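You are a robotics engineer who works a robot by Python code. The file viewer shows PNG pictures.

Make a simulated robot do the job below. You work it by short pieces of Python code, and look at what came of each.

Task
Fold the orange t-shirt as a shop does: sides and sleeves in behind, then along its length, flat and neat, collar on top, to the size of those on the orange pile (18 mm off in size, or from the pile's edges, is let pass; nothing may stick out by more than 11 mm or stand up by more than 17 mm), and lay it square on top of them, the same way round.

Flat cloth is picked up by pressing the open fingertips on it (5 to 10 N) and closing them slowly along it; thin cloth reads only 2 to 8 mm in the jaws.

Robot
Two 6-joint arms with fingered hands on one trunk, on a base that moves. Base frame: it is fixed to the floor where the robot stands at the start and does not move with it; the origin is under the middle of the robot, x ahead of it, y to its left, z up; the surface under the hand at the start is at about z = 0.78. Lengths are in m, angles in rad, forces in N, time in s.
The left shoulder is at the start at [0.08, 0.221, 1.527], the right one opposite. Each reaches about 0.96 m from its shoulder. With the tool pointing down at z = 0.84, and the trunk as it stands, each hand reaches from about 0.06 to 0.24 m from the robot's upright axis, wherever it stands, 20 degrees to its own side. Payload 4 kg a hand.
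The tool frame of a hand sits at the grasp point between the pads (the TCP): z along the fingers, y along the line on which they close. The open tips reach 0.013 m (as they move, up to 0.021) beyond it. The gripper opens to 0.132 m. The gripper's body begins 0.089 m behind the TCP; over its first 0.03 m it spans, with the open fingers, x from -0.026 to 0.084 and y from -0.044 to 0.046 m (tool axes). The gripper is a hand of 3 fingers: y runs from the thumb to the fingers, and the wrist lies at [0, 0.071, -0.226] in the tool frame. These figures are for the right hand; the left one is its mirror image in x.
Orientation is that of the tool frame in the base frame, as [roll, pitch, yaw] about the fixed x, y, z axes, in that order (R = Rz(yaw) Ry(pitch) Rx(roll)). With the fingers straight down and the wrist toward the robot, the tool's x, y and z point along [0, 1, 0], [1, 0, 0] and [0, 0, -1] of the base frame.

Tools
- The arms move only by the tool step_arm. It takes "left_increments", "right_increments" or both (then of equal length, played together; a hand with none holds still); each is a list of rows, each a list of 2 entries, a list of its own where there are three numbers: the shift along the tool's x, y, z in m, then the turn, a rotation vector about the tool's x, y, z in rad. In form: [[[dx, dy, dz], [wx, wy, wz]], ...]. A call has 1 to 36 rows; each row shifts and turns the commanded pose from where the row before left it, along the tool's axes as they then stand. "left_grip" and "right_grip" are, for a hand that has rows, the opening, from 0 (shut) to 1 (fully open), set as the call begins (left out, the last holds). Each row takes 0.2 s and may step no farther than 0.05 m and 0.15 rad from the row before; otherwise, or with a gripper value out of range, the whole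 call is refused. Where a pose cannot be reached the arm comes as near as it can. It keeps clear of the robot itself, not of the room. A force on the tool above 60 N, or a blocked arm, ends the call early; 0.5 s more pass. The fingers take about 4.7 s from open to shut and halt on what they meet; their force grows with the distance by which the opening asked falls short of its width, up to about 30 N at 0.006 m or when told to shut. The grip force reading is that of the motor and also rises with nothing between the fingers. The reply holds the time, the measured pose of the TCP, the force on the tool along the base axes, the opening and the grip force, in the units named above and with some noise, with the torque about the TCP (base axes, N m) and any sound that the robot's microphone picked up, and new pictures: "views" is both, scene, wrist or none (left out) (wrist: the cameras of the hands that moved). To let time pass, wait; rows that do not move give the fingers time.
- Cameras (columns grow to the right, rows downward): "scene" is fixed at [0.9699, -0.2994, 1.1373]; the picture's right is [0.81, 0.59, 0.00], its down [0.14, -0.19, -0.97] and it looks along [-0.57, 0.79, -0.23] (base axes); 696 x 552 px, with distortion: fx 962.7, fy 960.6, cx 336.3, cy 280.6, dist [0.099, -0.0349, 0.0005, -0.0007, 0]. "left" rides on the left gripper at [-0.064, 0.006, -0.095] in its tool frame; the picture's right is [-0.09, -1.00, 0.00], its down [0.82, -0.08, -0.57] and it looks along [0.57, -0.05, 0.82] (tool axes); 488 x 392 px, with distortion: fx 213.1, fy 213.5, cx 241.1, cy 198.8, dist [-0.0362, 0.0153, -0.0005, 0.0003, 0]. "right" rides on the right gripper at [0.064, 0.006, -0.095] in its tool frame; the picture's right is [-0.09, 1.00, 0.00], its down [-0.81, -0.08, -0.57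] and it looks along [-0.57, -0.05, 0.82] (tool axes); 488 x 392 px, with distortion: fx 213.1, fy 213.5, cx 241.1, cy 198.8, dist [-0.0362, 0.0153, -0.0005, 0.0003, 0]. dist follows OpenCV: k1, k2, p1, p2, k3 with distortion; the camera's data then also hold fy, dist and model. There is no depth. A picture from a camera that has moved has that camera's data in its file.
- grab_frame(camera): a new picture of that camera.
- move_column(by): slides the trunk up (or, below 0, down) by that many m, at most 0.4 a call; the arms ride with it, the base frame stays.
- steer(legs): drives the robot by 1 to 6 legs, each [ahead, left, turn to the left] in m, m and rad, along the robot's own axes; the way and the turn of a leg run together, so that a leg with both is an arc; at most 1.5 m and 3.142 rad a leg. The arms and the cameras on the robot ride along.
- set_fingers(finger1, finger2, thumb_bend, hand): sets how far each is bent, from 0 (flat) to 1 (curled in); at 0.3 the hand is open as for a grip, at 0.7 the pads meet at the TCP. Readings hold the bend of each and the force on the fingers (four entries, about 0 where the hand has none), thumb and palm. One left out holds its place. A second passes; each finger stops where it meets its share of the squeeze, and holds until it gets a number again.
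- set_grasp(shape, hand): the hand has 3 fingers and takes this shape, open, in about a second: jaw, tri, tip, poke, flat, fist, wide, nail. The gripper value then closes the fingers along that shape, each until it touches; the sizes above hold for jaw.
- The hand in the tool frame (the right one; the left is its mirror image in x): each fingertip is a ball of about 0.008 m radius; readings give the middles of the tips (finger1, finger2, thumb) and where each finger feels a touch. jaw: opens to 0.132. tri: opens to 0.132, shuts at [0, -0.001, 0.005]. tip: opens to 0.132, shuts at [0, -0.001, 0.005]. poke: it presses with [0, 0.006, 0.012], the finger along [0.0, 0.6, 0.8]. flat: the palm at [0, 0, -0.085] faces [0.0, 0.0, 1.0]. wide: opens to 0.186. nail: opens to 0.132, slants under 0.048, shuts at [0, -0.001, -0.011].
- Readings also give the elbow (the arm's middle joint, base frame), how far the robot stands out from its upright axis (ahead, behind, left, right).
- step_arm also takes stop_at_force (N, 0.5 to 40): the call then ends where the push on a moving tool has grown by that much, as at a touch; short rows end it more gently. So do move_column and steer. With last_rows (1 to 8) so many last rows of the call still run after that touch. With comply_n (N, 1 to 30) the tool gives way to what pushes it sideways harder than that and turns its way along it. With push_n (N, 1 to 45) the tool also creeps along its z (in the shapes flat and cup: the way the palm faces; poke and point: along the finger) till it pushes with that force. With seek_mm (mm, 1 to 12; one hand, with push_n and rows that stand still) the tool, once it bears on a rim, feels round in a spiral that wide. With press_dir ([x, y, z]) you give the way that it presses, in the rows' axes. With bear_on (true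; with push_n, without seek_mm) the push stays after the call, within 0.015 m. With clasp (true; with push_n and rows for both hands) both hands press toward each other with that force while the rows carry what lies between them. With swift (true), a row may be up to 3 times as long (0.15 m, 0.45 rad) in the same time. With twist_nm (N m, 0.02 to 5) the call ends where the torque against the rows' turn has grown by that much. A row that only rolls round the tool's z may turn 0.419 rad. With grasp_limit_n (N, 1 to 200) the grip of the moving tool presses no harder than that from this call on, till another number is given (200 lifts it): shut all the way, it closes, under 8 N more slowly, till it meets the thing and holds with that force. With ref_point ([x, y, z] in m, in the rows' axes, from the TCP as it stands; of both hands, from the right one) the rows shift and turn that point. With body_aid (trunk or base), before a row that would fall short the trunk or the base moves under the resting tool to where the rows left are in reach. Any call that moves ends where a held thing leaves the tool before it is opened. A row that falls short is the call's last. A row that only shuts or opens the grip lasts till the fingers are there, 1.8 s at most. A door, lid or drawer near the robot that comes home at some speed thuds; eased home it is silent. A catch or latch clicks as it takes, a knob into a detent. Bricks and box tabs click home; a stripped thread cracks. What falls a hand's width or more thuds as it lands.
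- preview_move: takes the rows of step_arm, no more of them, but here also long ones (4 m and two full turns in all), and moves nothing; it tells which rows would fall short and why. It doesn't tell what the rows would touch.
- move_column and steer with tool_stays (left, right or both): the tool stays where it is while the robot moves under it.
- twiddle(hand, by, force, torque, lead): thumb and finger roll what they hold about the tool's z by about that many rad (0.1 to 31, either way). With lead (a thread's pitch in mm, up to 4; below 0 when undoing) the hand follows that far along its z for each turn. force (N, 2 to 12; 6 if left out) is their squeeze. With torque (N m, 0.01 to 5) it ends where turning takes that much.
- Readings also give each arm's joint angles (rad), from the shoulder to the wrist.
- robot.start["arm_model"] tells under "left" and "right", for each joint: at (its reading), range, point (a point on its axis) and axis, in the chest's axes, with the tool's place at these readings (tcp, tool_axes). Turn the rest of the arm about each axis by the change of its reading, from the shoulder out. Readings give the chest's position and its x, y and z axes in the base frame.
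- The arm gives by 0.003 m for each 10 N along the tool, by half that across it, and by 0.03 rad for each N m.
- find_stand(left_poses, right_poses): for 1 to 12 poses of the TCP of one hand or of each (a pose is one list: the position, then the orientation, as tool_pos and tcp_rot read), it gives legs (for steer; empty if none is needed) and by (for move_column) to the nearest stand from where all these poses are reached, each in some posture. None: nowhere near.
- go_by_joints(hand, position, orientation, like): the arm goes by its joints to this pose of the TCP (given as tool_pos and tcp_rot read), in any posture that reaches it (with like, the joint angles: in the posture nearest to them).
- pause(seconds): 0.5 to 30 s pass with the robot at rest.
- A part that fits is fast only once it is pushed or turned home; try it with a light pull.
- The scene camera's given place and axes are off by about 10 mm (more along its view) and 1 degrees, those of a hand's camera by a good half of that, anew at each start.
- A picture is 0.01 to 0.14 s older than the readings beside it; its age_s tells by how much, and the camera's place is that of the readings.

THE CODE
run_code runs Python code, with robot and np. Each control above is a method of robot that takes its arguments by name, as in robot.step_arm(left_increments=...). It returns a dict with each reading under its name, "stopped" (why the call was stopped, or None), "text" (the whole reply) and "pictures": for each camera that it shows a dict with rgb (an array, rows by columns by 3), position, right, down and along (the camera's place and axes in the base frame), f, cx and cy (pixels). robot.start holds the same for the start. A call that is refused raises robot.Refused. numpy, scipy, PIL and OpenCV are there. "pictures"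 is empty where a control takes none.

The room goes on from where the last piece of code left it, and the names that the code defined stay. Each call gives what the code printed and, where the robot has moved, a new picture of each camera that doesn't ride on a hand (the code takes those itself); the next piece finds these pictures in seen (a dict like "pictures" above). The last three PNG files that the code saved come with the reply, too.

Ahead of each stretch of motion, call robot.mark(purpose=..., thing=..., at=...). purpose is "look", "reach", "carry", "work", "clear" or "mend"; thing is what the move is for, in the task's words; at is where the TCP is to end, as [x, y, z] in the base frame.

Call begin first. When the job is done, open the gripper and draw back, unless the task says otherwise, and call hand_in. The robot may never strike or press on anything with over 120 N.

Request:
begin()

```text
The code runs in /workdir/runs/start0.
t: 0.0
left_tool_pos: [0.7279, 0.2218, 0.9953]
left_tcp_rot: [2.644, 0.001, 1.572]
left_force: [0.0, 0.0, 0.0]
left_wrist_torque: [0.0, 0.0, 0.0]
left_gripper_width: 0.132
left_finger_force: 0.0
left_shape: jaw
left_bend: [0.3, 0.3, 0.3]
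left_finger forces: [0.0, 0.0, 0.1, 0.0, 0.0, 0.0]
left_fingertips: [[-0.0116, 0.0741, 0.0056], [0.0123, 0.074, 0.0044], [0.0008, -0.075, 0.0037]]
left_joint angles: [0.0, 0.641, 0.0, 0.988, 0.002, -1.824, 0.0]
left_elbow: [0.334, 0.221, 1.249]
right_tool_pos: [0.5605, 0.0915, 0.9781]
right_tcp_rot: [-3.14, 0.002, 1.571]
right_force: [0.0, 0.0, 0.0]
right_wrist_torque: [0.0, 0.0, 0.0]
right_gripper_width: 0.132
right_finger_force: 0.1
right_shape: jaw
right_bend: [0.3, 0.3, 0.3]
right_finger forces: [0.0, 0.1, 0.0, 0.0, 0.0, 0.1]
right_fingertips: [[0.0123, 0.0735, 0.0051], [-0.0119, 0.0739, 0.0048], [0.0005, -0.0754, 0.0041]]
right_joint angles: [-0.518, 0.808, 0.0, 0.613, 0.36, -2.021, 0.574]
right_elbow: [0.338, -0.074, 1.295]
trunk travel left (down, up): [-0.779, 0.061]
robot x, y, heading: [0.0026, -0.0013, -0.0]
stands out: [0.81, 0.29, 0.29, 0.32]
chest position: [0.0054, 0.0014, 1.5265]
chest axes: [[1.0, 0.0, -0.0035], [0.0, 1.0, -0.0009], [0.0035, 0.0009, 1.0]]
at 0 s; pictures: scene
```

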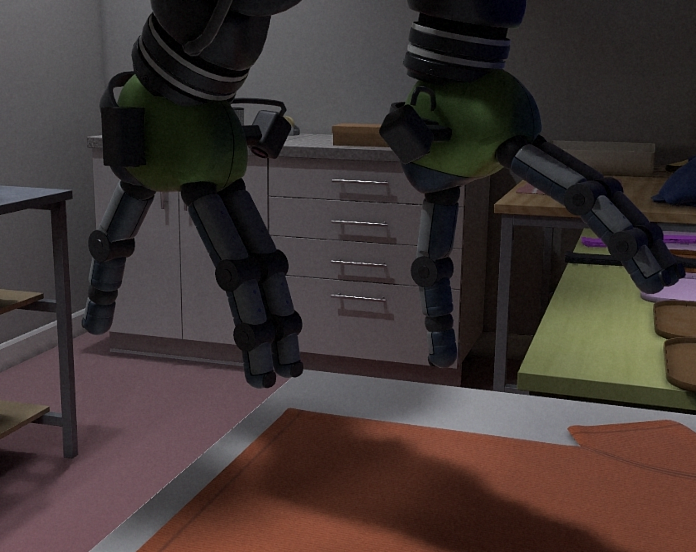

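```python
import numpy as np
from PIL import Image
print(robot.start.keys())
for k,v in robot.start.items():
    if k not in('pictures','text'): print(k, v)
P={}
for c in ['left','right','scene']:
    r=robot.grab_frame(camera=c)
    p=r['pictures'][c]; P[c]=p
    print({k:v for k,v in p.items() if k!='rgb'})
    im=Image.fromarray(p['rgb']); im=im.resize((im.width*2,im.height*2),Image.LANCZOS); im.save(f'{c}.png')
```

```text
dict_keys(['stopped', 'text', 't', 'left_tool_pos', 'left_tcp_rot', 'left_force', 'left_wrist_torque', 'left_gripper_width', 'left_finger_force', 'left_shape', 'left_bend', 'left_finger forces', 'left_fingertips', 'left_joint angles', 'left_elbow', 'right_tool_pos', 'right_tcp_rot', 'right_force', 'right_wrist_torque', 'right_gripper_width', 'right_finger_force', 'right_shape', 'right_bend', 'right_finger forces', 'right_fingertips', 'right_joint angles', 'right_elbow', 'trunk travel left (down, up)', 'robot x, y, heading', 'stands out', 'chest position', 'chest axes', 'pictures', 'arm_model'])
stopped None
t 0.0
left_tool_pos [0.7279, 0.2218, 0.9953]
left_tcp_rot [2.644, 0.001, 1.572]
left_force [0.0, 0.0, 0.0]
left_wrist_torque [0.0, 0.0, 0.0]
left_gripper_width 0.132
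left_finger_force 0.0
left_shape jaw
left_bend [0.3, 0.3, 0.3]
left_finger forces [0.0, 0.0, 0.1, 0.0, 0.0, 0.0]
left_fingertips [[-0.0116, 0.0741, 0.0056], [0.0123, 0.074, 0.0044], [0.0008, -0.075, 0.0037]]
left_joint angles [0.0, 0.641, 0.0, 0.988, 0.002, -1.824, 0.0]
left_elbow [0.334, 0.221, 1.249]
right_tool_pos [0.5605, 0.0915, 0.9781]
right_tcp_rot [-3.14, 0.002, 1.571]
right_force [0.0, 0.0, 0.0]
right_wrist_torque [0.0, 0.0, 0.0]
right_gripper_width 0.132
right_finger_force 0.1
right_shape jaw
right_bend [0.3, 0.3, 0.3]
right_finger forces [0.0, 0.1, 0.0, 0.0, 0.0, 0.1]
right_fingertips [[0.0123, 0.0735, 0.0051], [-0.0119, 0.0739, 0.0048], [0.0005, -0.0754, 0.0041]]
right_joint angles [-0.518, 0.808, 0.0, 0.613, 0.36, -2.021, 0.574]
right_elbow [0.338, -0.074, 1.295]
trunk travel left (down, up) [-0.779, 0.061]
robot x, y, heading [0.0026, -0.0013, -0.0]
stands out [0.81, 0.29, 0.29, 0.32]
chest position [0.0054, 0.0014, 1.5265]
chest axes [[1.0, 0.0, -0.0035], [0.0, 1.0, -0.0009], [0.0035, 0.0009, 1.0]]
arm_model {'left': {'at': [0.00052, 0.64019, 0.0, 0.98698, 0.0014, -1.82404, 0.0], 'range': [[-1.8675, 1.8675], [-1.15192, 2.16421], [0.0, 0.0], [0.03491, 2.56563], [-2.86234, 2.86234], [-2.00713, 2.00713], [-3.00197, 3.00197]], 'point': [[0.0742, 0.2193, 0.1042], [0.0746, 0.2194, 0.0006], [0.1421, 0.2196, -0.0894], [0.33, 0.2198, -0.2766], [0.4415, 0.2199, -0.3079], [0.6737, 0.22, -0.294], [0.6602, 0.22, -0.3627]], 'axis': [[-0.0035, -0.0009, 1.0], [0.0005, -1.0, -0.0009], [0.0, 0.0, 0.0], [0.0005, -1.0, -0.0009], [-0.9982, -0.0005, -0.0599], [0.0004, -1.0, 0.0004], [0.1922, 0.0005, 0.9814]], 'slides': [False, False, False, False, False, False, False], 'tcp': [0.7209, 0.2199, -0.5256], 'tool_axes': [[-0.0004, 1.0, -0.0004], [0.8753, 0.0005, 0.4836], [0.4836, -0.0002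, -0.8753]]}, 'right': {'at': [-0.51766, 0.80774, 0.0, 0.61244, 0.35971, -2.02144, 0.57491], 'range': [[-1.8675, 1.8675], [-1.15192, 2.16421], [0.0, 0.0], [0.03491, 2.56563], [-2.86234, 2.86234], [-2.00713, 2.00713], [-3.00197, 3.00197]], 'point': [[0.0742, -0.2223, 0.1038], [0.0746, -0.2222, 0.0002], [0.1455, -0.1819, -0.0773], [0.3337, -0.0749, -0.2305], [0.423, -0.0241, -0.2841], [0.6229, 0.0897, -0.3182], [0.5782, 0.0897, -0.3721]], 'axis': [[0.0035, 0.0009, -1.0], [0.4949, -0.869, 0.001], [0.0, 0.0, 0.0], [0.4949, -0.869, 0.001], [0.8596, 0.4894, -0.1467], [0.4185, -0.8392, -0.3472], [-0.6382, 0.0003, -0.7699]], 'slides': [False, False, False, False, False, False, False], 'tcp': [0.5535, 0.0897, -0.5443], 'tool_axes': [[0.0001, 1.0, 0.0002], [1.0, -0.0001, 0.006], [0.006, 0.0002, -1.0]]}}
{'position': array([0.6887, 0.159 , 1.082 ]), 'right': array([-0.8748, -0.0942, -0.4754]), 'down': array([-0.3422,  0.8147,  0.4682]), 'along': array([ 0.3432,  0.5722, -0.7449]), 'f': 213.1, 'cx': 241.1, 'cy': 198.8, 'fy': 213.5, 'dist': array([-0.0362,  0.0153, -0.0005,  0.0003,  0.    ]), 'model': 'radial', 'age_s': 0.016}
{'position': array([0.5658, 0.1552, 1.074 ]), 'right': array([ 0.9958, -0.0919, -0.0011]), 'down': array([-0.0745, -0.8144,  0.5755]), 'along': array([-0.0539, -0.5729, -0.8178]), 'f': 213.1, 'cx': 241.1, 'cy': 198.8, 'fy': 213.5, 'dist': array([-0.0362,  0.0153, -0.0005,  0.0003,  0.    ]), 'model': 'radial', 'age_s': 0.03}
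{'position': array([ 0.9699, -0.2994,  1.1373]), 'right': array([0.8109, 0.5851, 0.    ]), 'down': array([ 0.1359, -0.1883, -0.9727]), 'along': array([-0.5691,  0.7888, -0.2322]), 'f': 962.7, 'cx': 336.3, 'cy': 280.6, 'fy': 960.6, 'dist': array([ 0.099 , -0.0349,  0.0005, -0.0007,  0.    ]), 'model': 'radial', 'age_s': 0.076}
at 0 s; pictures: left.png, right.png, scene.png
```

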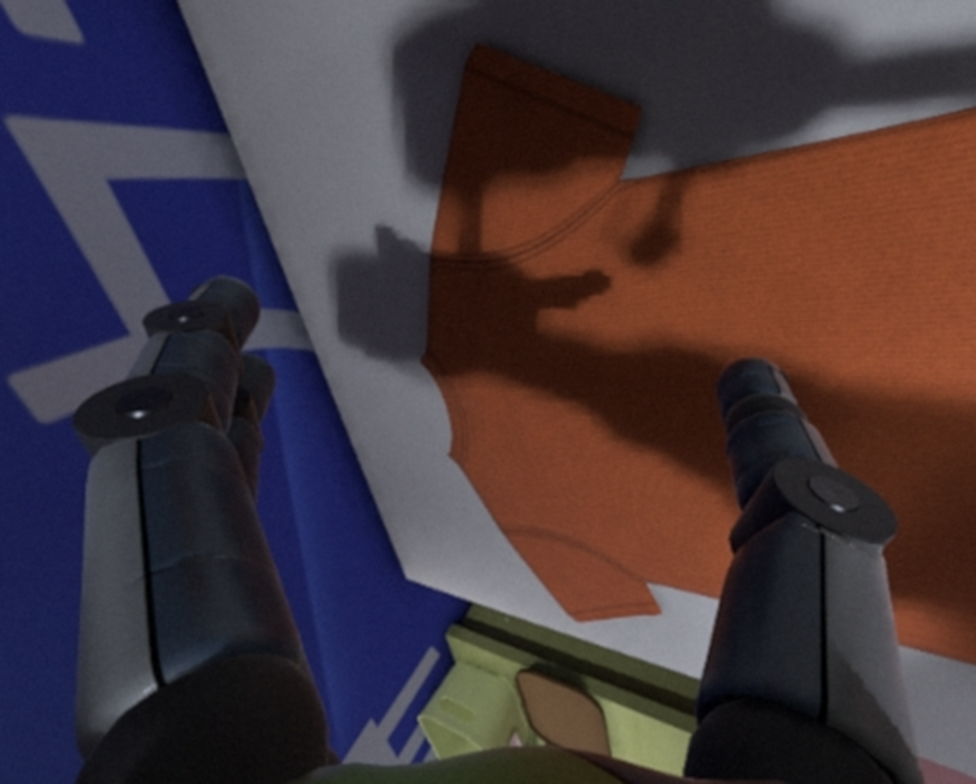

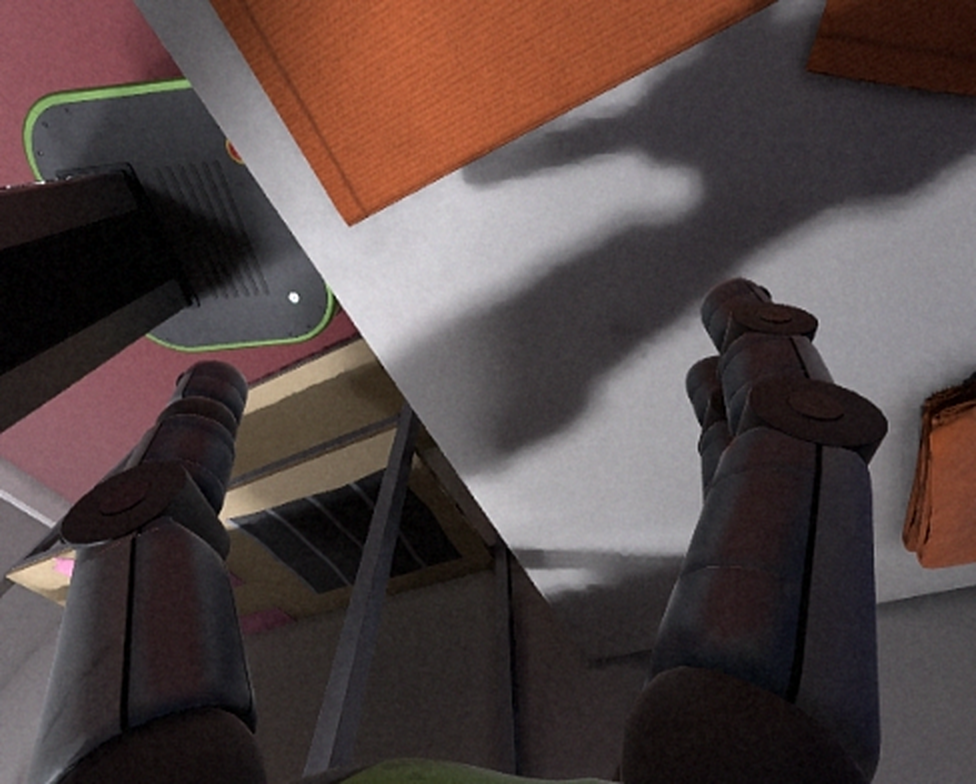

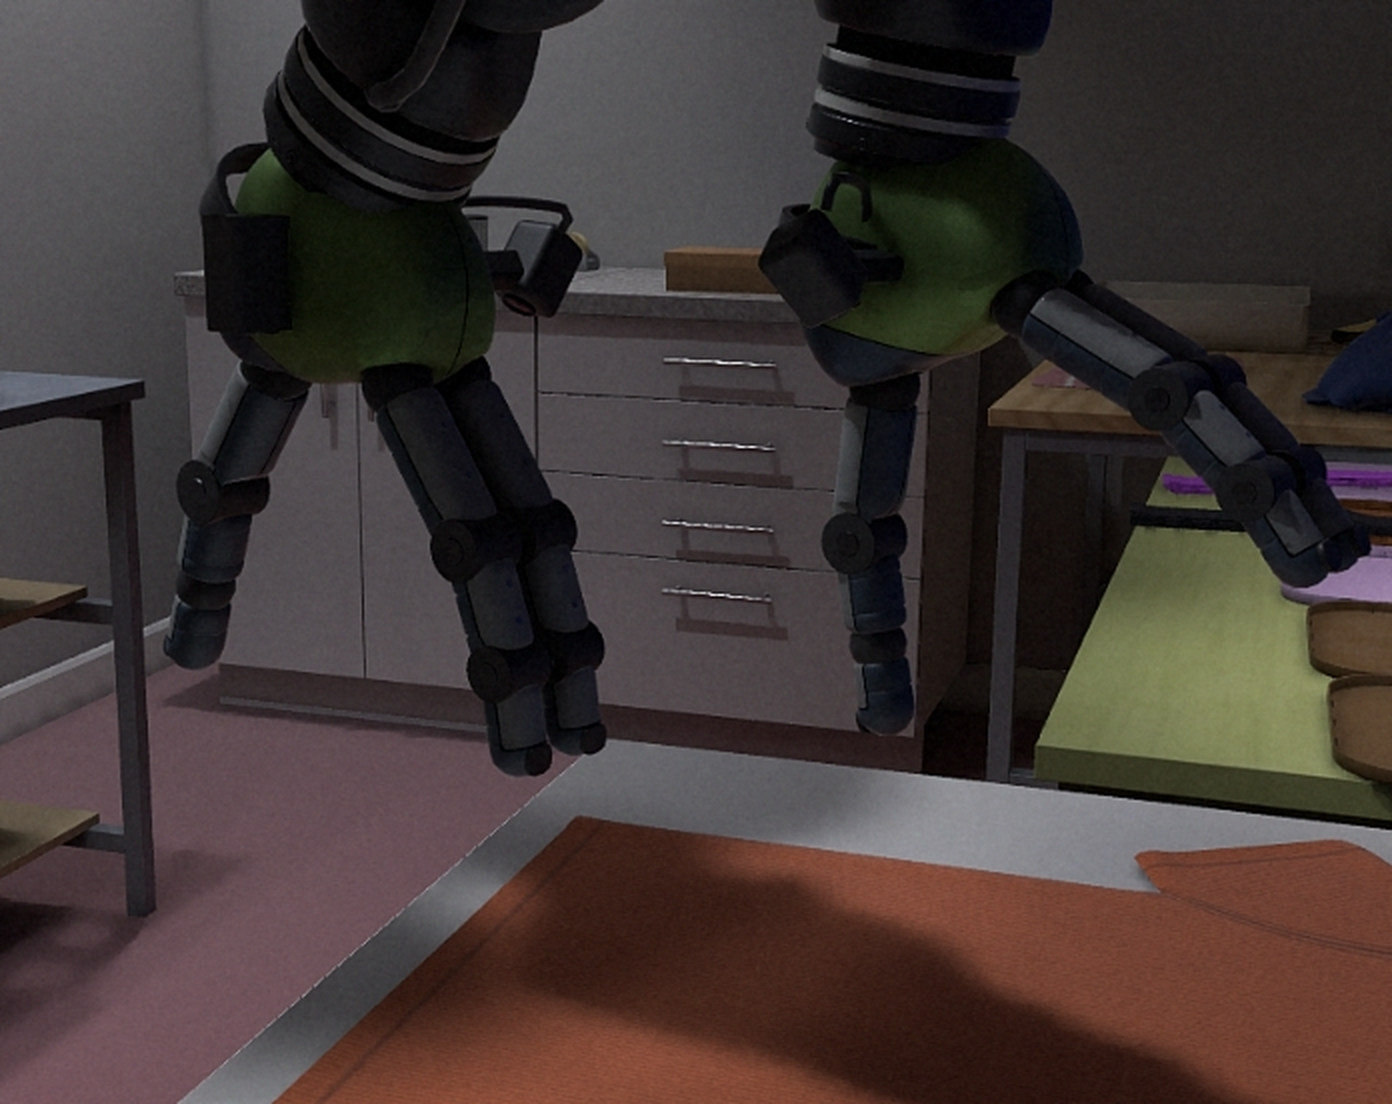

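```python
import cv2
from PIL import ImageDraw
from scipy.spatial.transform import Rotation as Rot
def K_(p): return np.array([[p['f'],0,p['cx']],[0,p['fy'],p['cy']],[0,0,1.]])
def Rc(p):
    M=np.array([p['right'],p['down'],p['along']],float)
    U,S,Vt=np.linalg.svd(M); return U@Vt
def proj(p,X):
    X=np.asarray(X,float); sh=X.shape[:-1]; X=X.reshape(-1,3)
    c=(X-p['position'])@Rc(p).T
    z=c[:,2]; x=c[:,0]/z; y=c[:,1]/z
    k1,k2,p1,p2,k3=p['dist']; r2=x*x+y*y
    d=1+k1*r2+k2*r2**2+k3*r2**3
    xd=x*d+2*p1*x*y+p2*(r2+2*x*x); yd=y*d+p1*(r2+2*y*y)+2*p2*x*y
    u=p['f']*xd+p['cx']; v=p['fy']*yd+p['cy']
    bad=(z<=0.01)|(r2>(3.0 if p['f']<400 else 0.4))
    u[bad]=-1e4; v[bad]=-1e4
    return np.stack([u,v],-1).reshape(sh+(2,))
def ray(p,uv):
    uv=np.asarray(uv,float).reshape(-1,1,2)
    n=cv2.undistortPointsIter(uv,K_(p),np.asarray(p['dist'],float),None,None,(3,50,1e-9)).reshape(-1,2)
    d=np.c_[n,np.ones(len(n))]@Rc(p)
    return d/np.linalg.norm(d,axis=1,keepdims=True)
def back(p,uv,z=0.78):
    d=ray(p,uv); t=(z-p['position'][2])/d[:,2]
    return p['position']+d*t[:,None]
def ortho(p,xr=(0.1,1.2),yr=(-0.6,0.8),z=0.78,s=700,gain=1.0,grid=0.1):
    H=int((xr[1]-xr[0])*s); W=int((yr[1]-yr[0])*s)
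    xs=xr[1]-(np.arange(H)+.5)/s; ys=yr[1]-(np.arange(W)+.5)/s
    X,Y=np.meshgrid(xs,ys,indexing='ij')
    uv=proj(p,np.stack([X,Y,np.full_like(X,z)],-1)).astype(np.float32)
    im=cv2.remap(p['rgb'],uv[...,0],uv[...,1],cv2.INTER_CUBIC)
    im=np.clip(255*(im/255.)**0.8*gain,0,255).astype(np.uint8)
    I=Image.fromarray(im); D=ImageDraw.Draw(I,'RGBA')
    if grid:
        for x in np.arange(np.ceil(xr[0]/grid)*grid,xr[1],grid):
            r=(xr[1]-x)*s; D.line([(0,r),(W,r)],fill=(0,255,255,70)); D.text((2,r),f'{x:.2f}',fill=(255,255,0))
        for y in np.arange(np.ceil(yr[0]/grid)*grid,yr[1],grid):
            c=(yr[1]-y)*s; D.line([(c,0),(c,H)],fill=(0,255,255,70)); D.text((c+2,2),f'{y:.2f}',fill=(255,255,0))
    return I
for c in P: ortho(P[c]).save(f'o_{c}.png')
```

```text
at 0 s; pictures: o_left.png, o_right.png, o_scene.png
```

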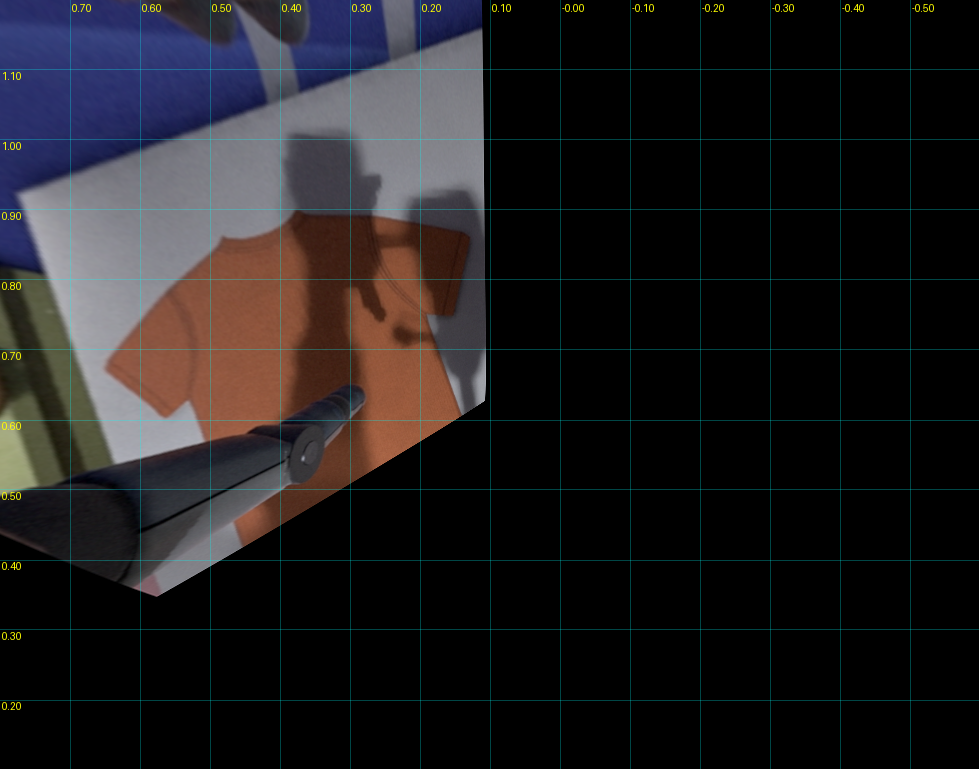

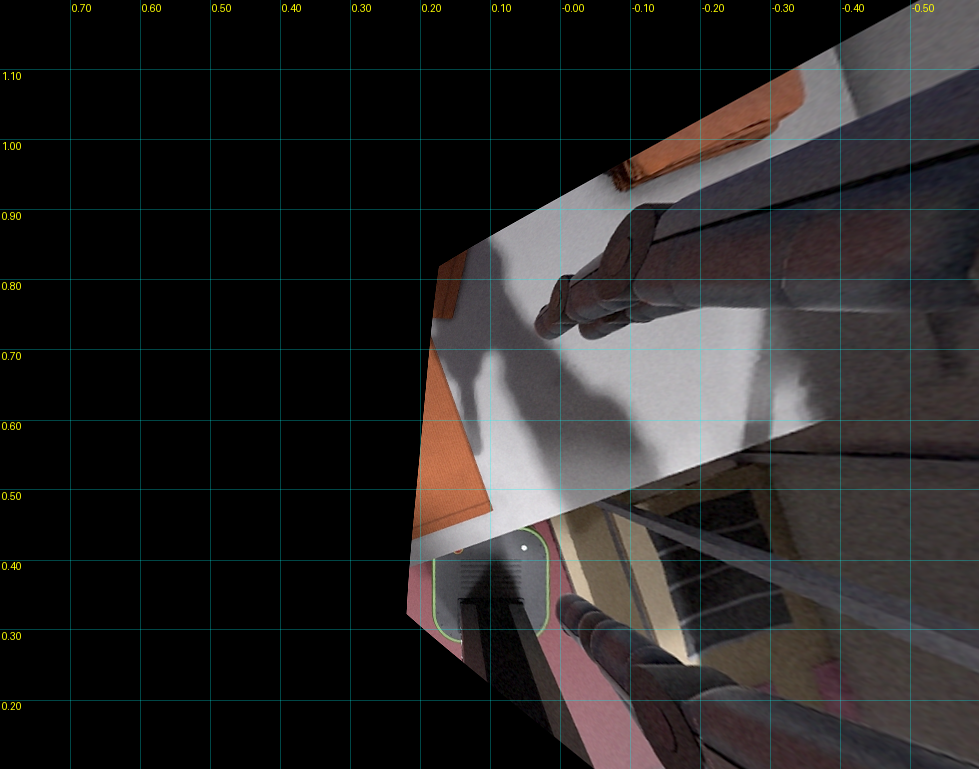

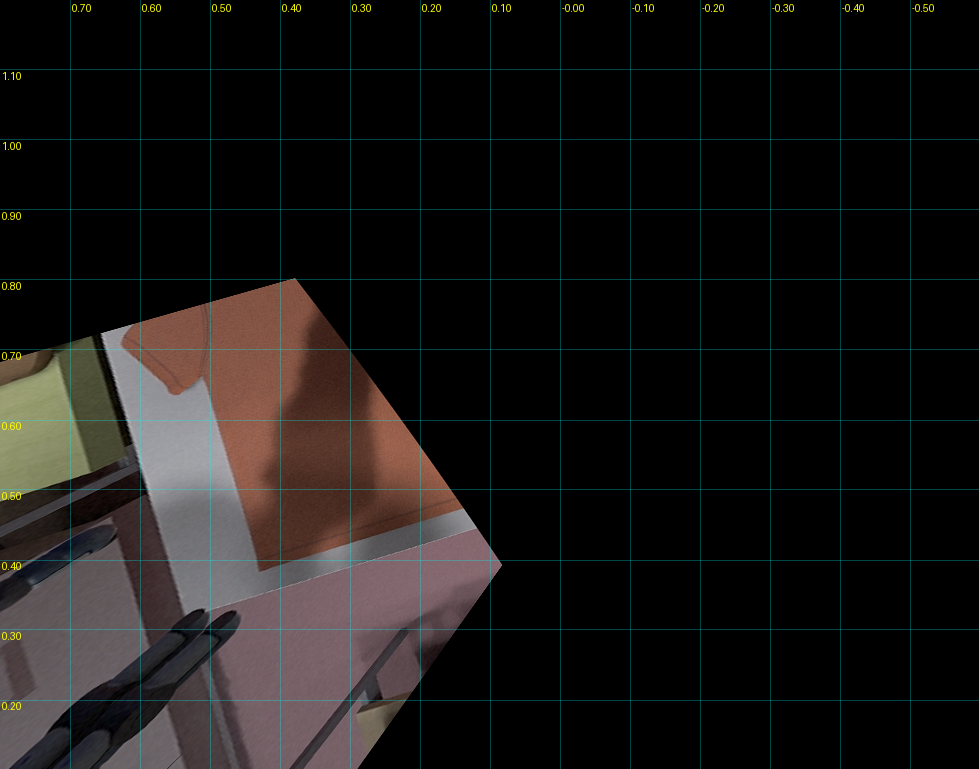

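```python
from scipy.optimize import least_squares
from scipy.spatial.transform import Slerp
AM=robot.start['arm_model']
S=dict(robot.start)
def upd(r):
    global S
    for k,v in r.items():
        if k not in('pictures',): S[k]=v
    return r
def pose(h): return np.array(S[h+'_tool_pos']), Rot.from_euler('xyz',S[h+'_tcp_rot'])
IDX=[0,1,3,4,5,6]
def fk_chest(h,q,pts=False):
    m=AM[h]; R=np.eye(3); t=np.zeros(3); out=[]
    for i in IDX:
        a=np.array(m['axis'][i]); a=a/np.linalg.norm(a); p=np.array(m['point'][i])
        out.append(R@p+t)
        Ri=Rot.from_rotvec(a*(q[i]-m['at'][i])).as_matrix()
        t=R@(p-Ri@p)+t; R=R@Ri
    T=np.array(m['tool_axes']).T
    if pts: return R@np.array(m['tcp'])+t, R@T, out
    return R@np.array(m['tcp'])+t, R@T
def chest(): return np.array(S['chest position']), np.array(S['chest axes']).T
for h in('left','right'):
    p,R=fk_chest(h,S[h+'_joint angles']); c,C=chest()
    print(h,c+C@p,S[h+'_tool_pos'],np.round(C@R-pose(h)[1].as_matrix(),3).tolist())
def ik(h,p,R,c,C,q0):
    m=AM[h]; lo=np.array([m['range'][i][0] for i in IDX]); hi=np.array([m['range'][i][1] for i in IDX])
    pl=C.T@(np.array(p)-c); Rl=C.T@R
    def f(x):
        q=np.zeros(7); q[IDX]=x
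        pp,RR=fk_chest(h,q)
        return np.r_[pp-pl,0.2*Rot.from_matrix(RR@Rl.T).as_rotvec()]
    x0=np.clip(np.array(q0)[IDX],lo+1e-3,hi-1e-3)
    r=least_squares(f,x0,bounds=(lo,hi),max_nfev=60)
    q=np.zeros(7); q[IDX]=r.x
    return q,np.linalg.norm(r.fun),np.min(np.minimum(r.x-lo,hi-r.x))
TH=np.radians(19.7)
def Rz(a): return Rot.from_euler('z',a).as_matrix()
def T2B(p): return np.asarray(p,float)@Rz(TH).T
def B2T(p): return np.asarray(p,float)@Rz(TH)
def orthoT(p,ur=(0.35,1.2),vr=(-0.8,0.5),z=0.78,s=800,gain=1.0,grid=0.1):
    q=dict(p)
    for k in('position','right','down','along'): q[k]=B2T(p[k])
    return ortho(q,ur,vr,z,s,gain,grid)
for c in P: orthoT(P[c]).save(f'o_{c}.png')
```

```text
left [0.72515228 0.22035138 0.99910142] [0.7279, 0.2218, 0.9953] [[0.001, -0.003, 0.005], [-0.0, -0.001, -0.001], [-0.001, 0.005, 0.003]]
right [0.55721683 0.09112415 0.980466  ] [0.5605, 0.0915, 0.9781] [[-0.001, 0.0, 0.005], [0.0, 0.001, 0.003], [0.003, 0.005, -0.0]]
at 0 s; pictures: o_left.png, o_right.png, o_scene.png
```

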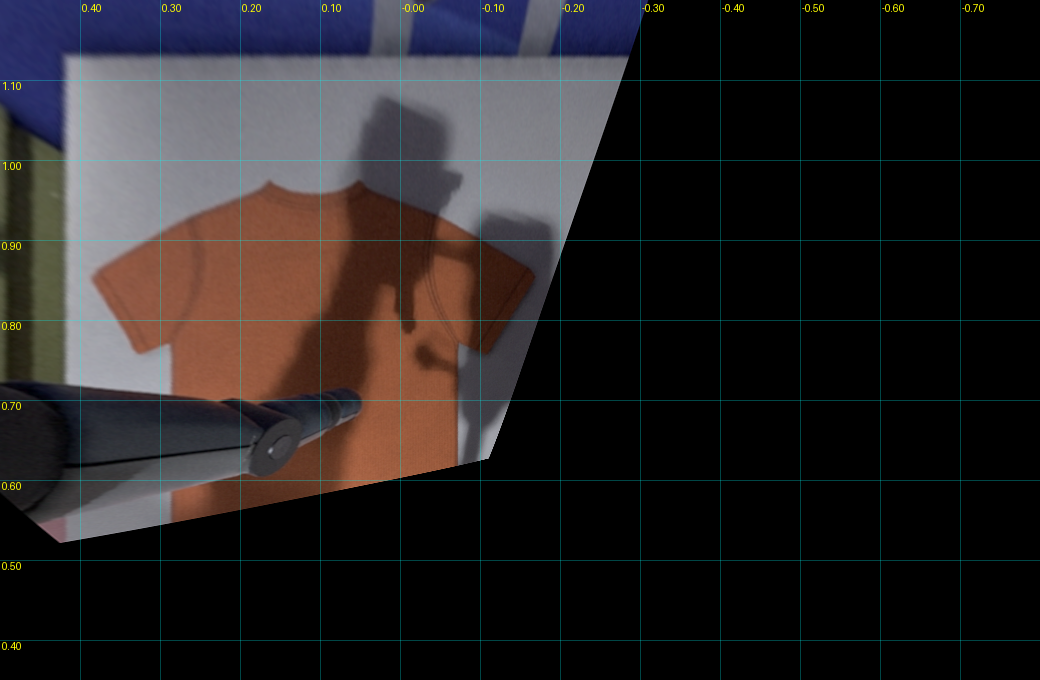

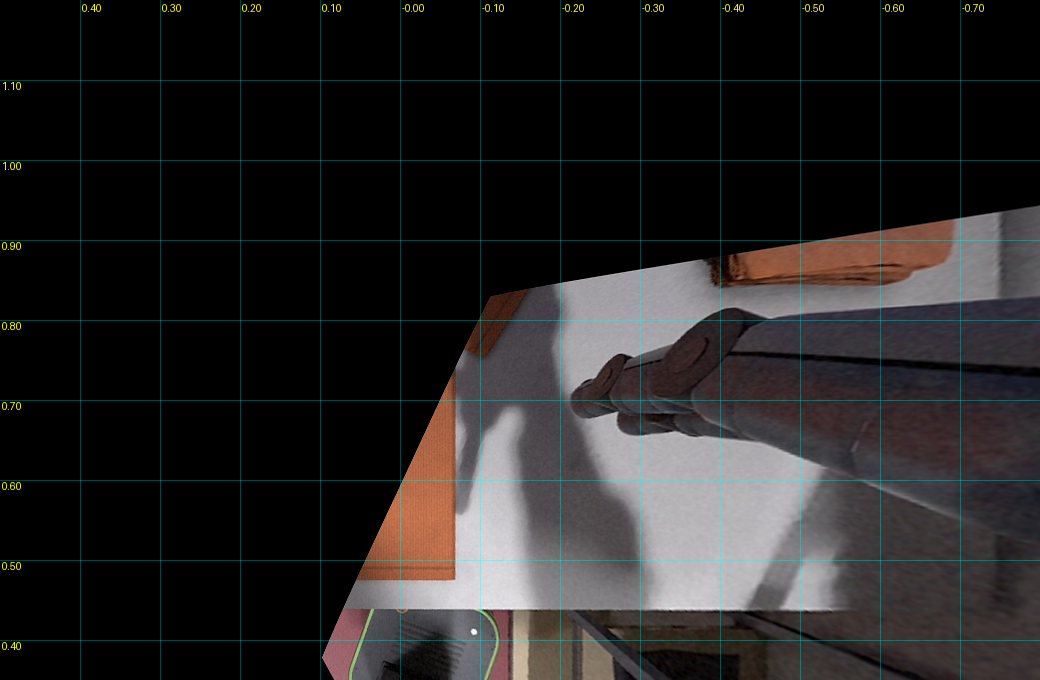

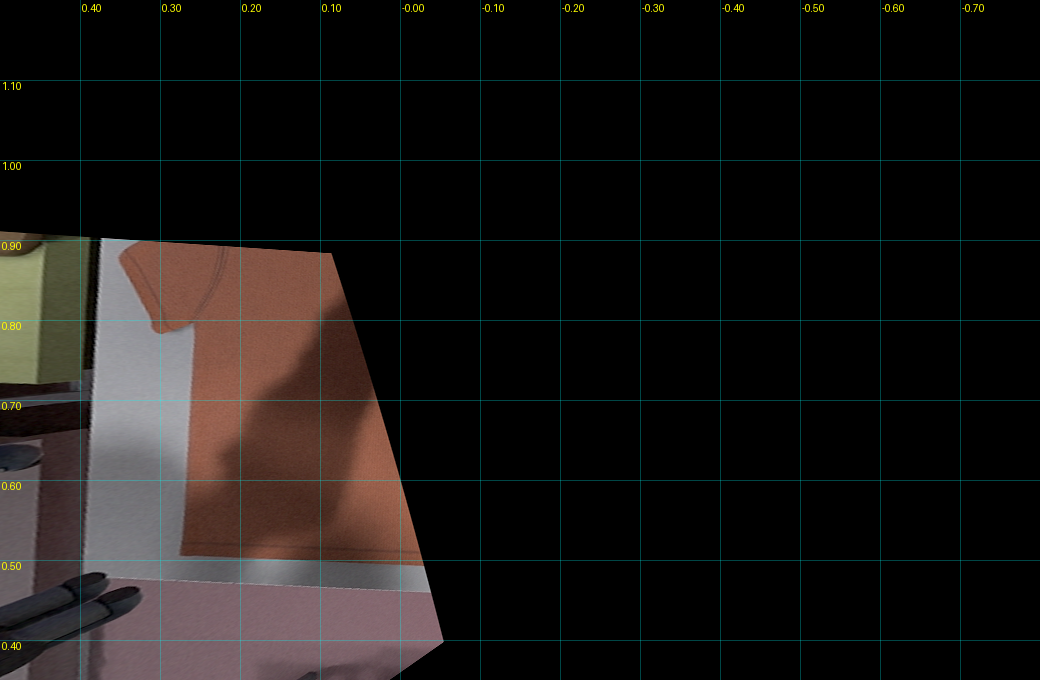

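```python
def unit(v): v=np.array(v,float); return v/np.linalg.norm(v)
def frame(z,y):
    z=unit(z); y=np.array(y,float); y=unit(y-z*(y@z)); return np.c_[np.cross(y,z),y,z]
def rows_from(p0,R0,path):
    rows=[]; p=np.array(p0); R=np.array(R0)
    for p1,R1 in path:
        rows.append([(R.T@(p1-p)).tolist(),Rot.from_matrix(R.T@R1).as_rotvec().tolist()]); p=np.array(p1); R=R1
    return rows
def ease(n):
    t=np.arange(1,n+1)/n
    return 0.5*t+0.5*(t*t*(3-2*t))
def line(p0,R0,p1,R1,n):
    w=Rot.from_matrix(R0.T@R1).as_rotvec()
    return [(np.array(p0)+(np.array(p1)-p0)*t,R0@Rot.from_rotvec(w*t).as_matrix()) for t in ease(n)]
def nrows(p0,R0,p1,R1,dp=0.035,dw=0.11):
    return int(max(2,np.ceil(np.linalg.norm(np.array(p1)-p0)/dp),np.ceil(Rot.from_matrix(R0.T@R1).magnitude()/dw)))
def cur(h): p,R=pose(h); return p,R.as_matrix()
def checkpath(h,path,c=None,C=None,q=None):
    if c is None: c,C=chest()
    if q is None: q=S[h+'_joint angles']
    out=[]
    for p,R in path:
        q,e,m=ik(h,p,R,c,C,q); out.append((q,e,m))
    return out
CAM={'right':dict(pos=[0.064,0.006,-0.095],right=[-0.09,1,0],down=[-0.81,-0.08,-0.57],along=[-0.57,-0.05,0.82]),
     'left':dict(pos=[-0.064,0.006,-0.095],right=[-0.09,-1,0],down=[0.82,-0.08,-0.57],along=[0.57,-0.05,0.82])}
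def virt(h,p,R):
    d=dict(P[h]); d['position']=p+R@CAM[h]['pos']
    for k in('right','down','along'): d[k]=R@unit(CAM[h][k])
    return d
pile=T2B([[0.845,-0.39,0.81],[1.05,-0.39,0.81],[1.05,-0.63,0.81],[0.845,-0.63,0.81]]); print(pile)
p0,R0=cur('right')
for pos,dn in [([0.88,-0.10,1.06],30),([0.90,-0.11,1.08],30),([0.92,-0.12,1.10],30),([0.88,-0.10,1.04],25)]:
    a=np.radians(dn); R1=frame([np.cos(a),-0.05,-np.sin(a)],[0,-1,0])
    path=line(p0,R0,np.array(pos),R1,nrows(p0,R0,pos,R1))
    o=checkpath('right',path)
    print(pos,len(path),max(x[1] for x in o),np.round(o[-1][0],2),np.round(proj(virt('right',np.array(pos),R1),pile)).tolist())
```

```text
[[ 0.92700976 -0.08232802  0.81      ]
 [ 1.12001122 -0.01322349  0.81      ]
 [ 1.20091408 -0.23917642  0.81      ]
 [ 1.00791262 -0.30828095  0.81      ]]
[0.88, -0.1, 1.06] 17 2.295472085268509e-08 [-0.1   0.71  0.    0.7   1.1  -0.64  0.63] [[236.0, 236.0], [196.0, 149.0], [295.0, 110.0], [353.0, 181.0]]
[0.9, -0.11, 1.08] 17 1.7446202260131065e-08 [-0.08  0.79  0.    0.61  1.11 -0.65  0.6 ] [[232.0, 251.0], [193.0, 163.0], [291.0, 124.0], [347.0, 196.0]]
[0.92, -0.12, 1.1] 17 3.931614321543057e-08 [-0.06  0.89  0.    0.47  1.16 -0.65  0.54] [[228.0, 265.0], [191.0, 177.0], [287.0, 137.0], [341.0, 210.0]]
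[0.88, -0.1, 1.04] 18 2.449305447338015e-08 [-0.1   0.74  0.    0.53  1.4  -0.56  0.25] [[236.0, 246.0], [196.0, 158.0], [297.0, 119.0], [359.0, 188.0]]
at 0 s; pictures: none, as the robot has not moved
```

```python
def show(r,keys=('tool_pos','force','gripper_width','finger_force')):
    print('t',r.get('t'),'stopped',r.get('stopped'))
    for h in('left','right'):
        print(' ',h,'T',np.round(B2T(r[h+'_tool_pos']),4).tolist(),{k:r.get(h+'_'+k) for k in keys[1:]})
def save(p,name,k=2):
    im=Image.fromarray(np.clip(255*(p['rgb']/255.)**0.8,0,255).astype(np.uint8)); im.resize((im.width*k,im.height*k),Image.LANCZOS).save(name)
def grab(c): return robot.grab_frame(camera=c)['pictures'][c]
PIC={}
a=np.radians(32); R1=frame([np.cos(a),-0.1,-np.sin(a)],[0,-1,0]); pos=np.array([0.90,-0.085,1.08])
p0,R0=cur('right'); path=line(p0,R0,pos,R1,17)
robot.mark(purpose='look',thing='orange pile',at=pos.tolist())
r=upd(robot.step_arm(right_increments=rows_from(p0,R0,path[:10]))); show(r)
PIC['pile0']=grab('right'); save(PIC['pile0'],'a.png')
LOOK=(pos,R1)
print(r['text'])
```

```text
t 3.5 stopped None
  left T [0.7596, -0.0372, 0.9952] {'force': [0.1, -0.2, 0.2], 'gripper_width': 0.132, 'finger_force': 0.0}
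  right T [0.7147, -0.2744, 1.042] {'force': [-0.3, 1.1, -0.3], 'gripper_width': 0.132, 'finger_force': 0.1}
t: 3.5
left_tool_pos: [0.7277, 0.221, 0.9952]
left_tcp_rot: [2.644, 0.003, 1.571]
left_force: [0.1, -0.2, 0.2]
left_wrist_torque: [0.03, 0.04, 0.01]
left_gripper_width: 0.132
left_finger_force: 0.0
left_shape: jaw
left_bend: [0.3, 0.3, 0.3]
left_finger forces: [0.1, 0.1, 0.1, 0.0, 0.0, 0.0]
left_fingertips: [[-0.0116, 0.0741, 0.0056], [0.0123, 0.074, 0.0044], [0.0008, -0.075, 0.0037]]
left_joint angles: [0.0, 0.641, 0.0, 0.988, 0.002, -1.826, 0.0]
left_elbow: [0.334, 0.221, 1.249]
right_tool_pos: [0.7654, -0.0174, 1.042]
right_tcp_rot: [2.842, -0.6, 0.733]
right_force: [-0.3, 1.1, -0.3]
right_wrist_torque: [-0.18, -0.03, -0.11]
right_gripper_width: 0.132
right_finger_force: 0.1
right_shape: jaw
right_bend: [0.3, 0.3, 0.3]
right_finger forces: [0.1, 0.1, 0.1, 0.0, 0.1, 0.0]
right_fingertips: [[0.0123, 0.0735, 0.0051], [-0.0119, 0.0739, 0.0048], [0.0005, -0.0754, 0.0041]]
right_joint angles: [-0.192, 0.621, 0.0, 1.047, 0.656, -1.396, 0.878]
right_elbow: [0.325, -0.173, 1.244]
right joints allow a turn about the tool's z of: [1.571, -4.189]
trunk travel left (down, up): [-0.779, 0.061]
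robot x, y, heading: [0.0026, -0.0013, -0.0]
stands out: [0.83, 0.29, 0.29, 0.3]
chest position: [0.0055, 0.0006, 1.5265]
chest axes: [[1.0, 0.0, -0.0036], [0.0, 1.0, -0.0004], [0.0036, 0.0004, 1.0]]
at 4 s; pictures: scene, a.png
```

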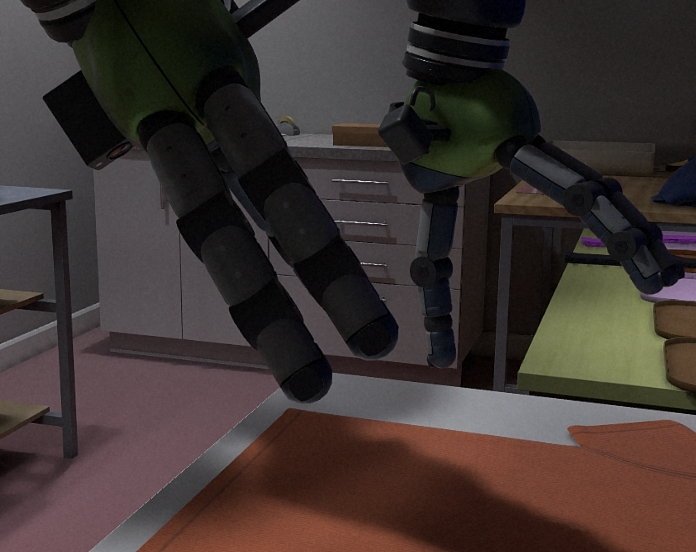

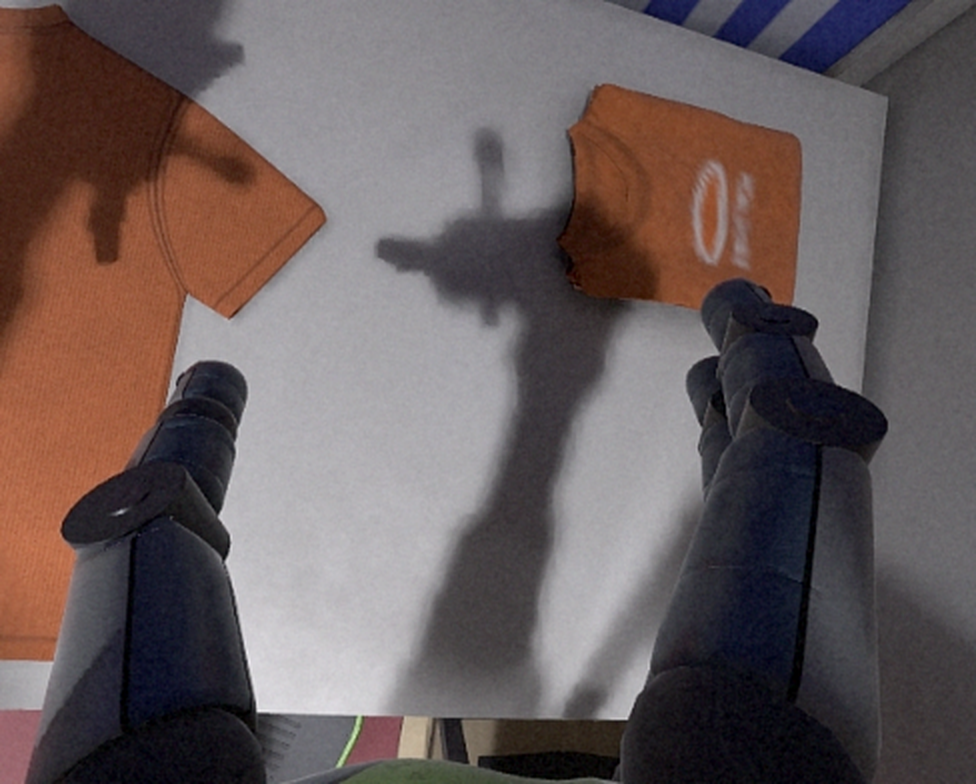

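```python
def crop(p,box,k,name):
    im=Image.fromarray(np.clip(255*(p['rgb']/255.)**0.7,0,255).astype(np.uint8)).crop(box)
    im=im.resize((im.width*k,im.height*k),Image.BICUBIC); D=ImageDraw.Draw(im,'RGBA')
    for x in range((box[0]//10+1)*10,box[2],10): D.line([((x-box[0]+.5)*k,0),((x-box[0]+.5)*k,8)],fill=(255,255,0)); D.text(((x-box[0])*k,10),str(x),fill=(255,255,0))
    for y in range((box[1]//10+1)*10,box[3],10): D.line([(0,(y-box[1]+.5)*k),(8,(y-box[1]+.5)*k)],fill=(255,255,0)); D.text((10,(y-box[1])*k),str(y),fill=(255,255,0))
    im.save(name)
crop(PIC['pile0'],(265,30,415,170),6,'a.png')
crop(P['right'],(430,170,488,295),7,'b.png')
orthoT(PIC['pile0'],(0.4,1.2),(-0.8,0.15),z=0.78,s=1100).save('c.png')
print(B2T(PIC['pile0']['position']),B2T(P['right']['position']))
```

```text
[ 0.7059948  -0.25342004  1.1553    ] [ 0.58500122 -0.04461227  1.074     ]
at 4 s; pictures: a.png, b.png, c.png
```

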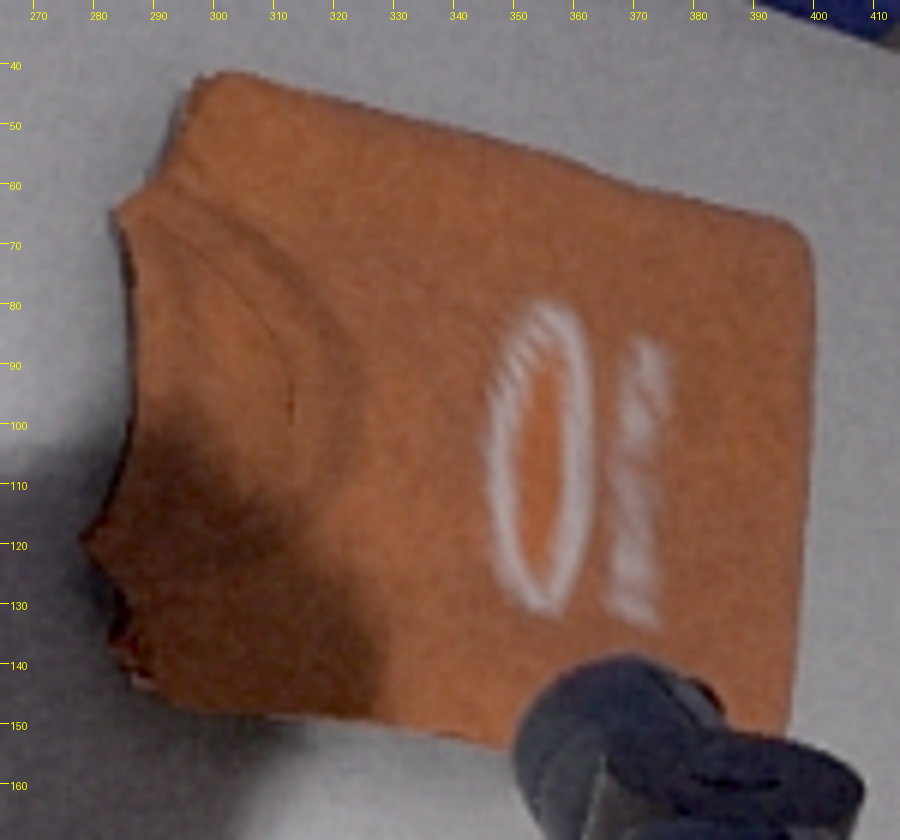

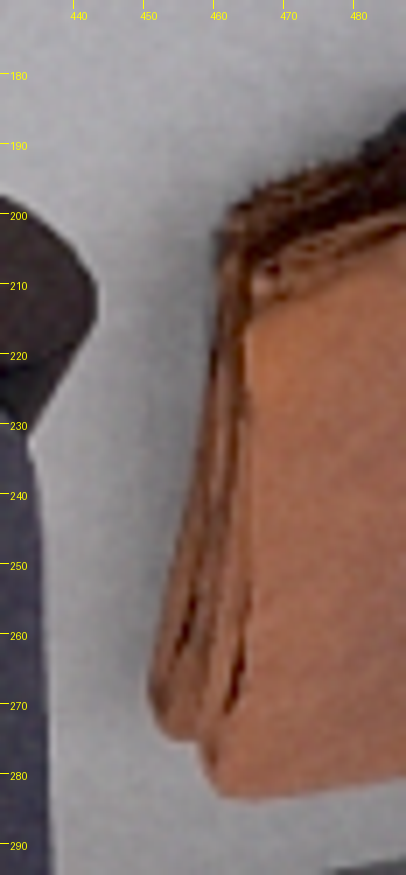

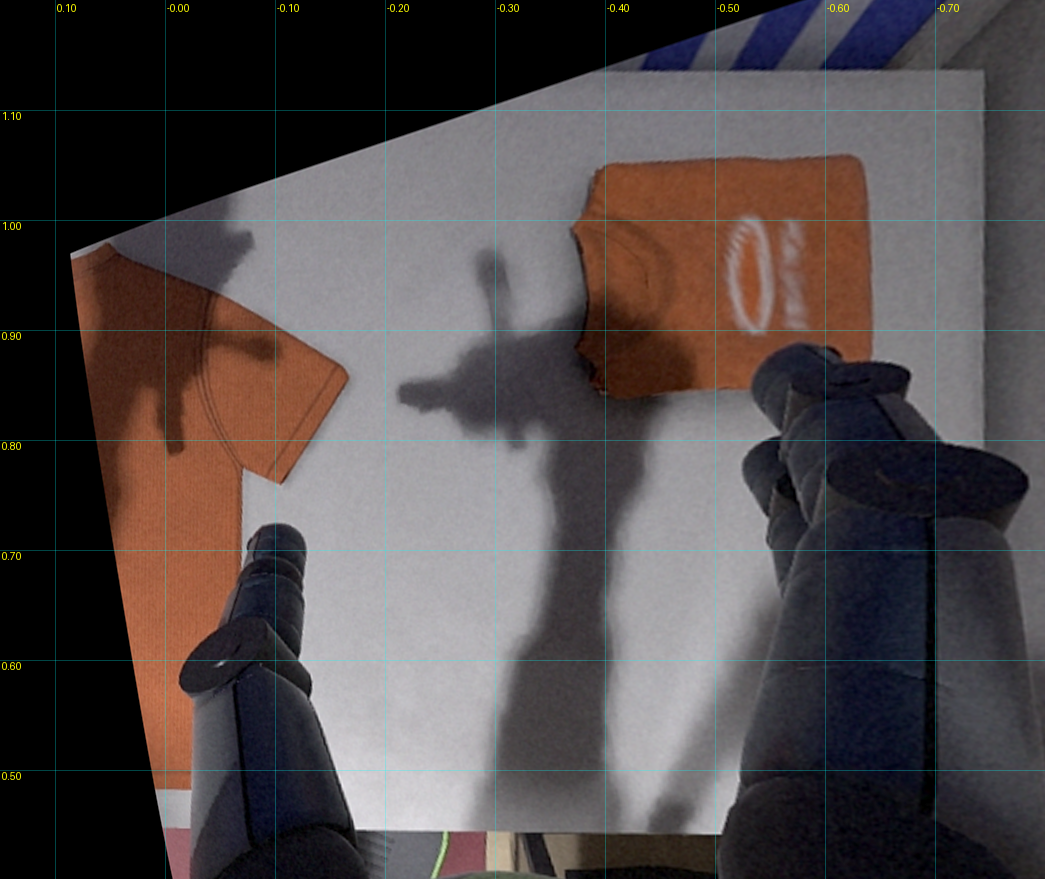

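```python
def bright(p,g=0.5):
    q=dict(p); q['rgb']=np.clip(255*(p['rgb']/255.)**g,0,255).astype(np.uint8); return q
crop(bright(P['right'],0.7),(0,130,330,392),4,'a.png')
crop(bright(PIC['pile0'],0.7),(100,340,340,392),5,'b.png')
PIC['l1']=grab('left')
for z in(0.80,0.805,0.81,0.815):
    print(z,np.round(B2T(back(P['right'],[[465,215],[460.5,282],[465,250]],z))[:,:2],3).tolist())
    print('   ',np.round(B2T(back(PIC['pile0'],[[289,144],[395,153],[398,67],[298,42],[283,65],[278,120]],z))[:,:2],3).tolist())
print(np.round(B2T(back(P['right'],[[461,203],[451,270]],0.783))[:,:2],3).tolist())
```

```text
0.8 [[0.833, -0.41], [0.851, -0.631], [0.845, -0.512]]
    [[0.835, -0.393], [0.862, -0.62], [1.041, -0.608], [1.028, -0.386], [0.976, -0.363], [0.873, -0.367]]
0.805 [[0.829, -0.403], [0.846, -0.62], [0.841, -0.504]]
    [[0.833, -0.391], [0.86, -0.615], [1.036, -0.603], [1.024, -0.384], [0.973, -0.361], [0.871, -0.365]]
0.81 [[0.824, -0.397], [0.841, -0.609], [0.836, -0.495]]
    [[0.831, -0.389], [0.857, -0.61], [1.032, -0.598], [1.019, -0.382], [0.969, -0.36], [0.869, -0.363]]
0.815 [[0.82, -0.39], [0.836, -0.599], [0.831, -0.487]]
    [[0.829, -0.387], [0.855, -0.605], [1.027, -0.593], [1.015, -0.38], [0.965, -0.358], [0.866, -0.362]]
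[[0.839, -0.398], [0.842, -0.605]]
at 4 s; pictures: a.png, b.png
```

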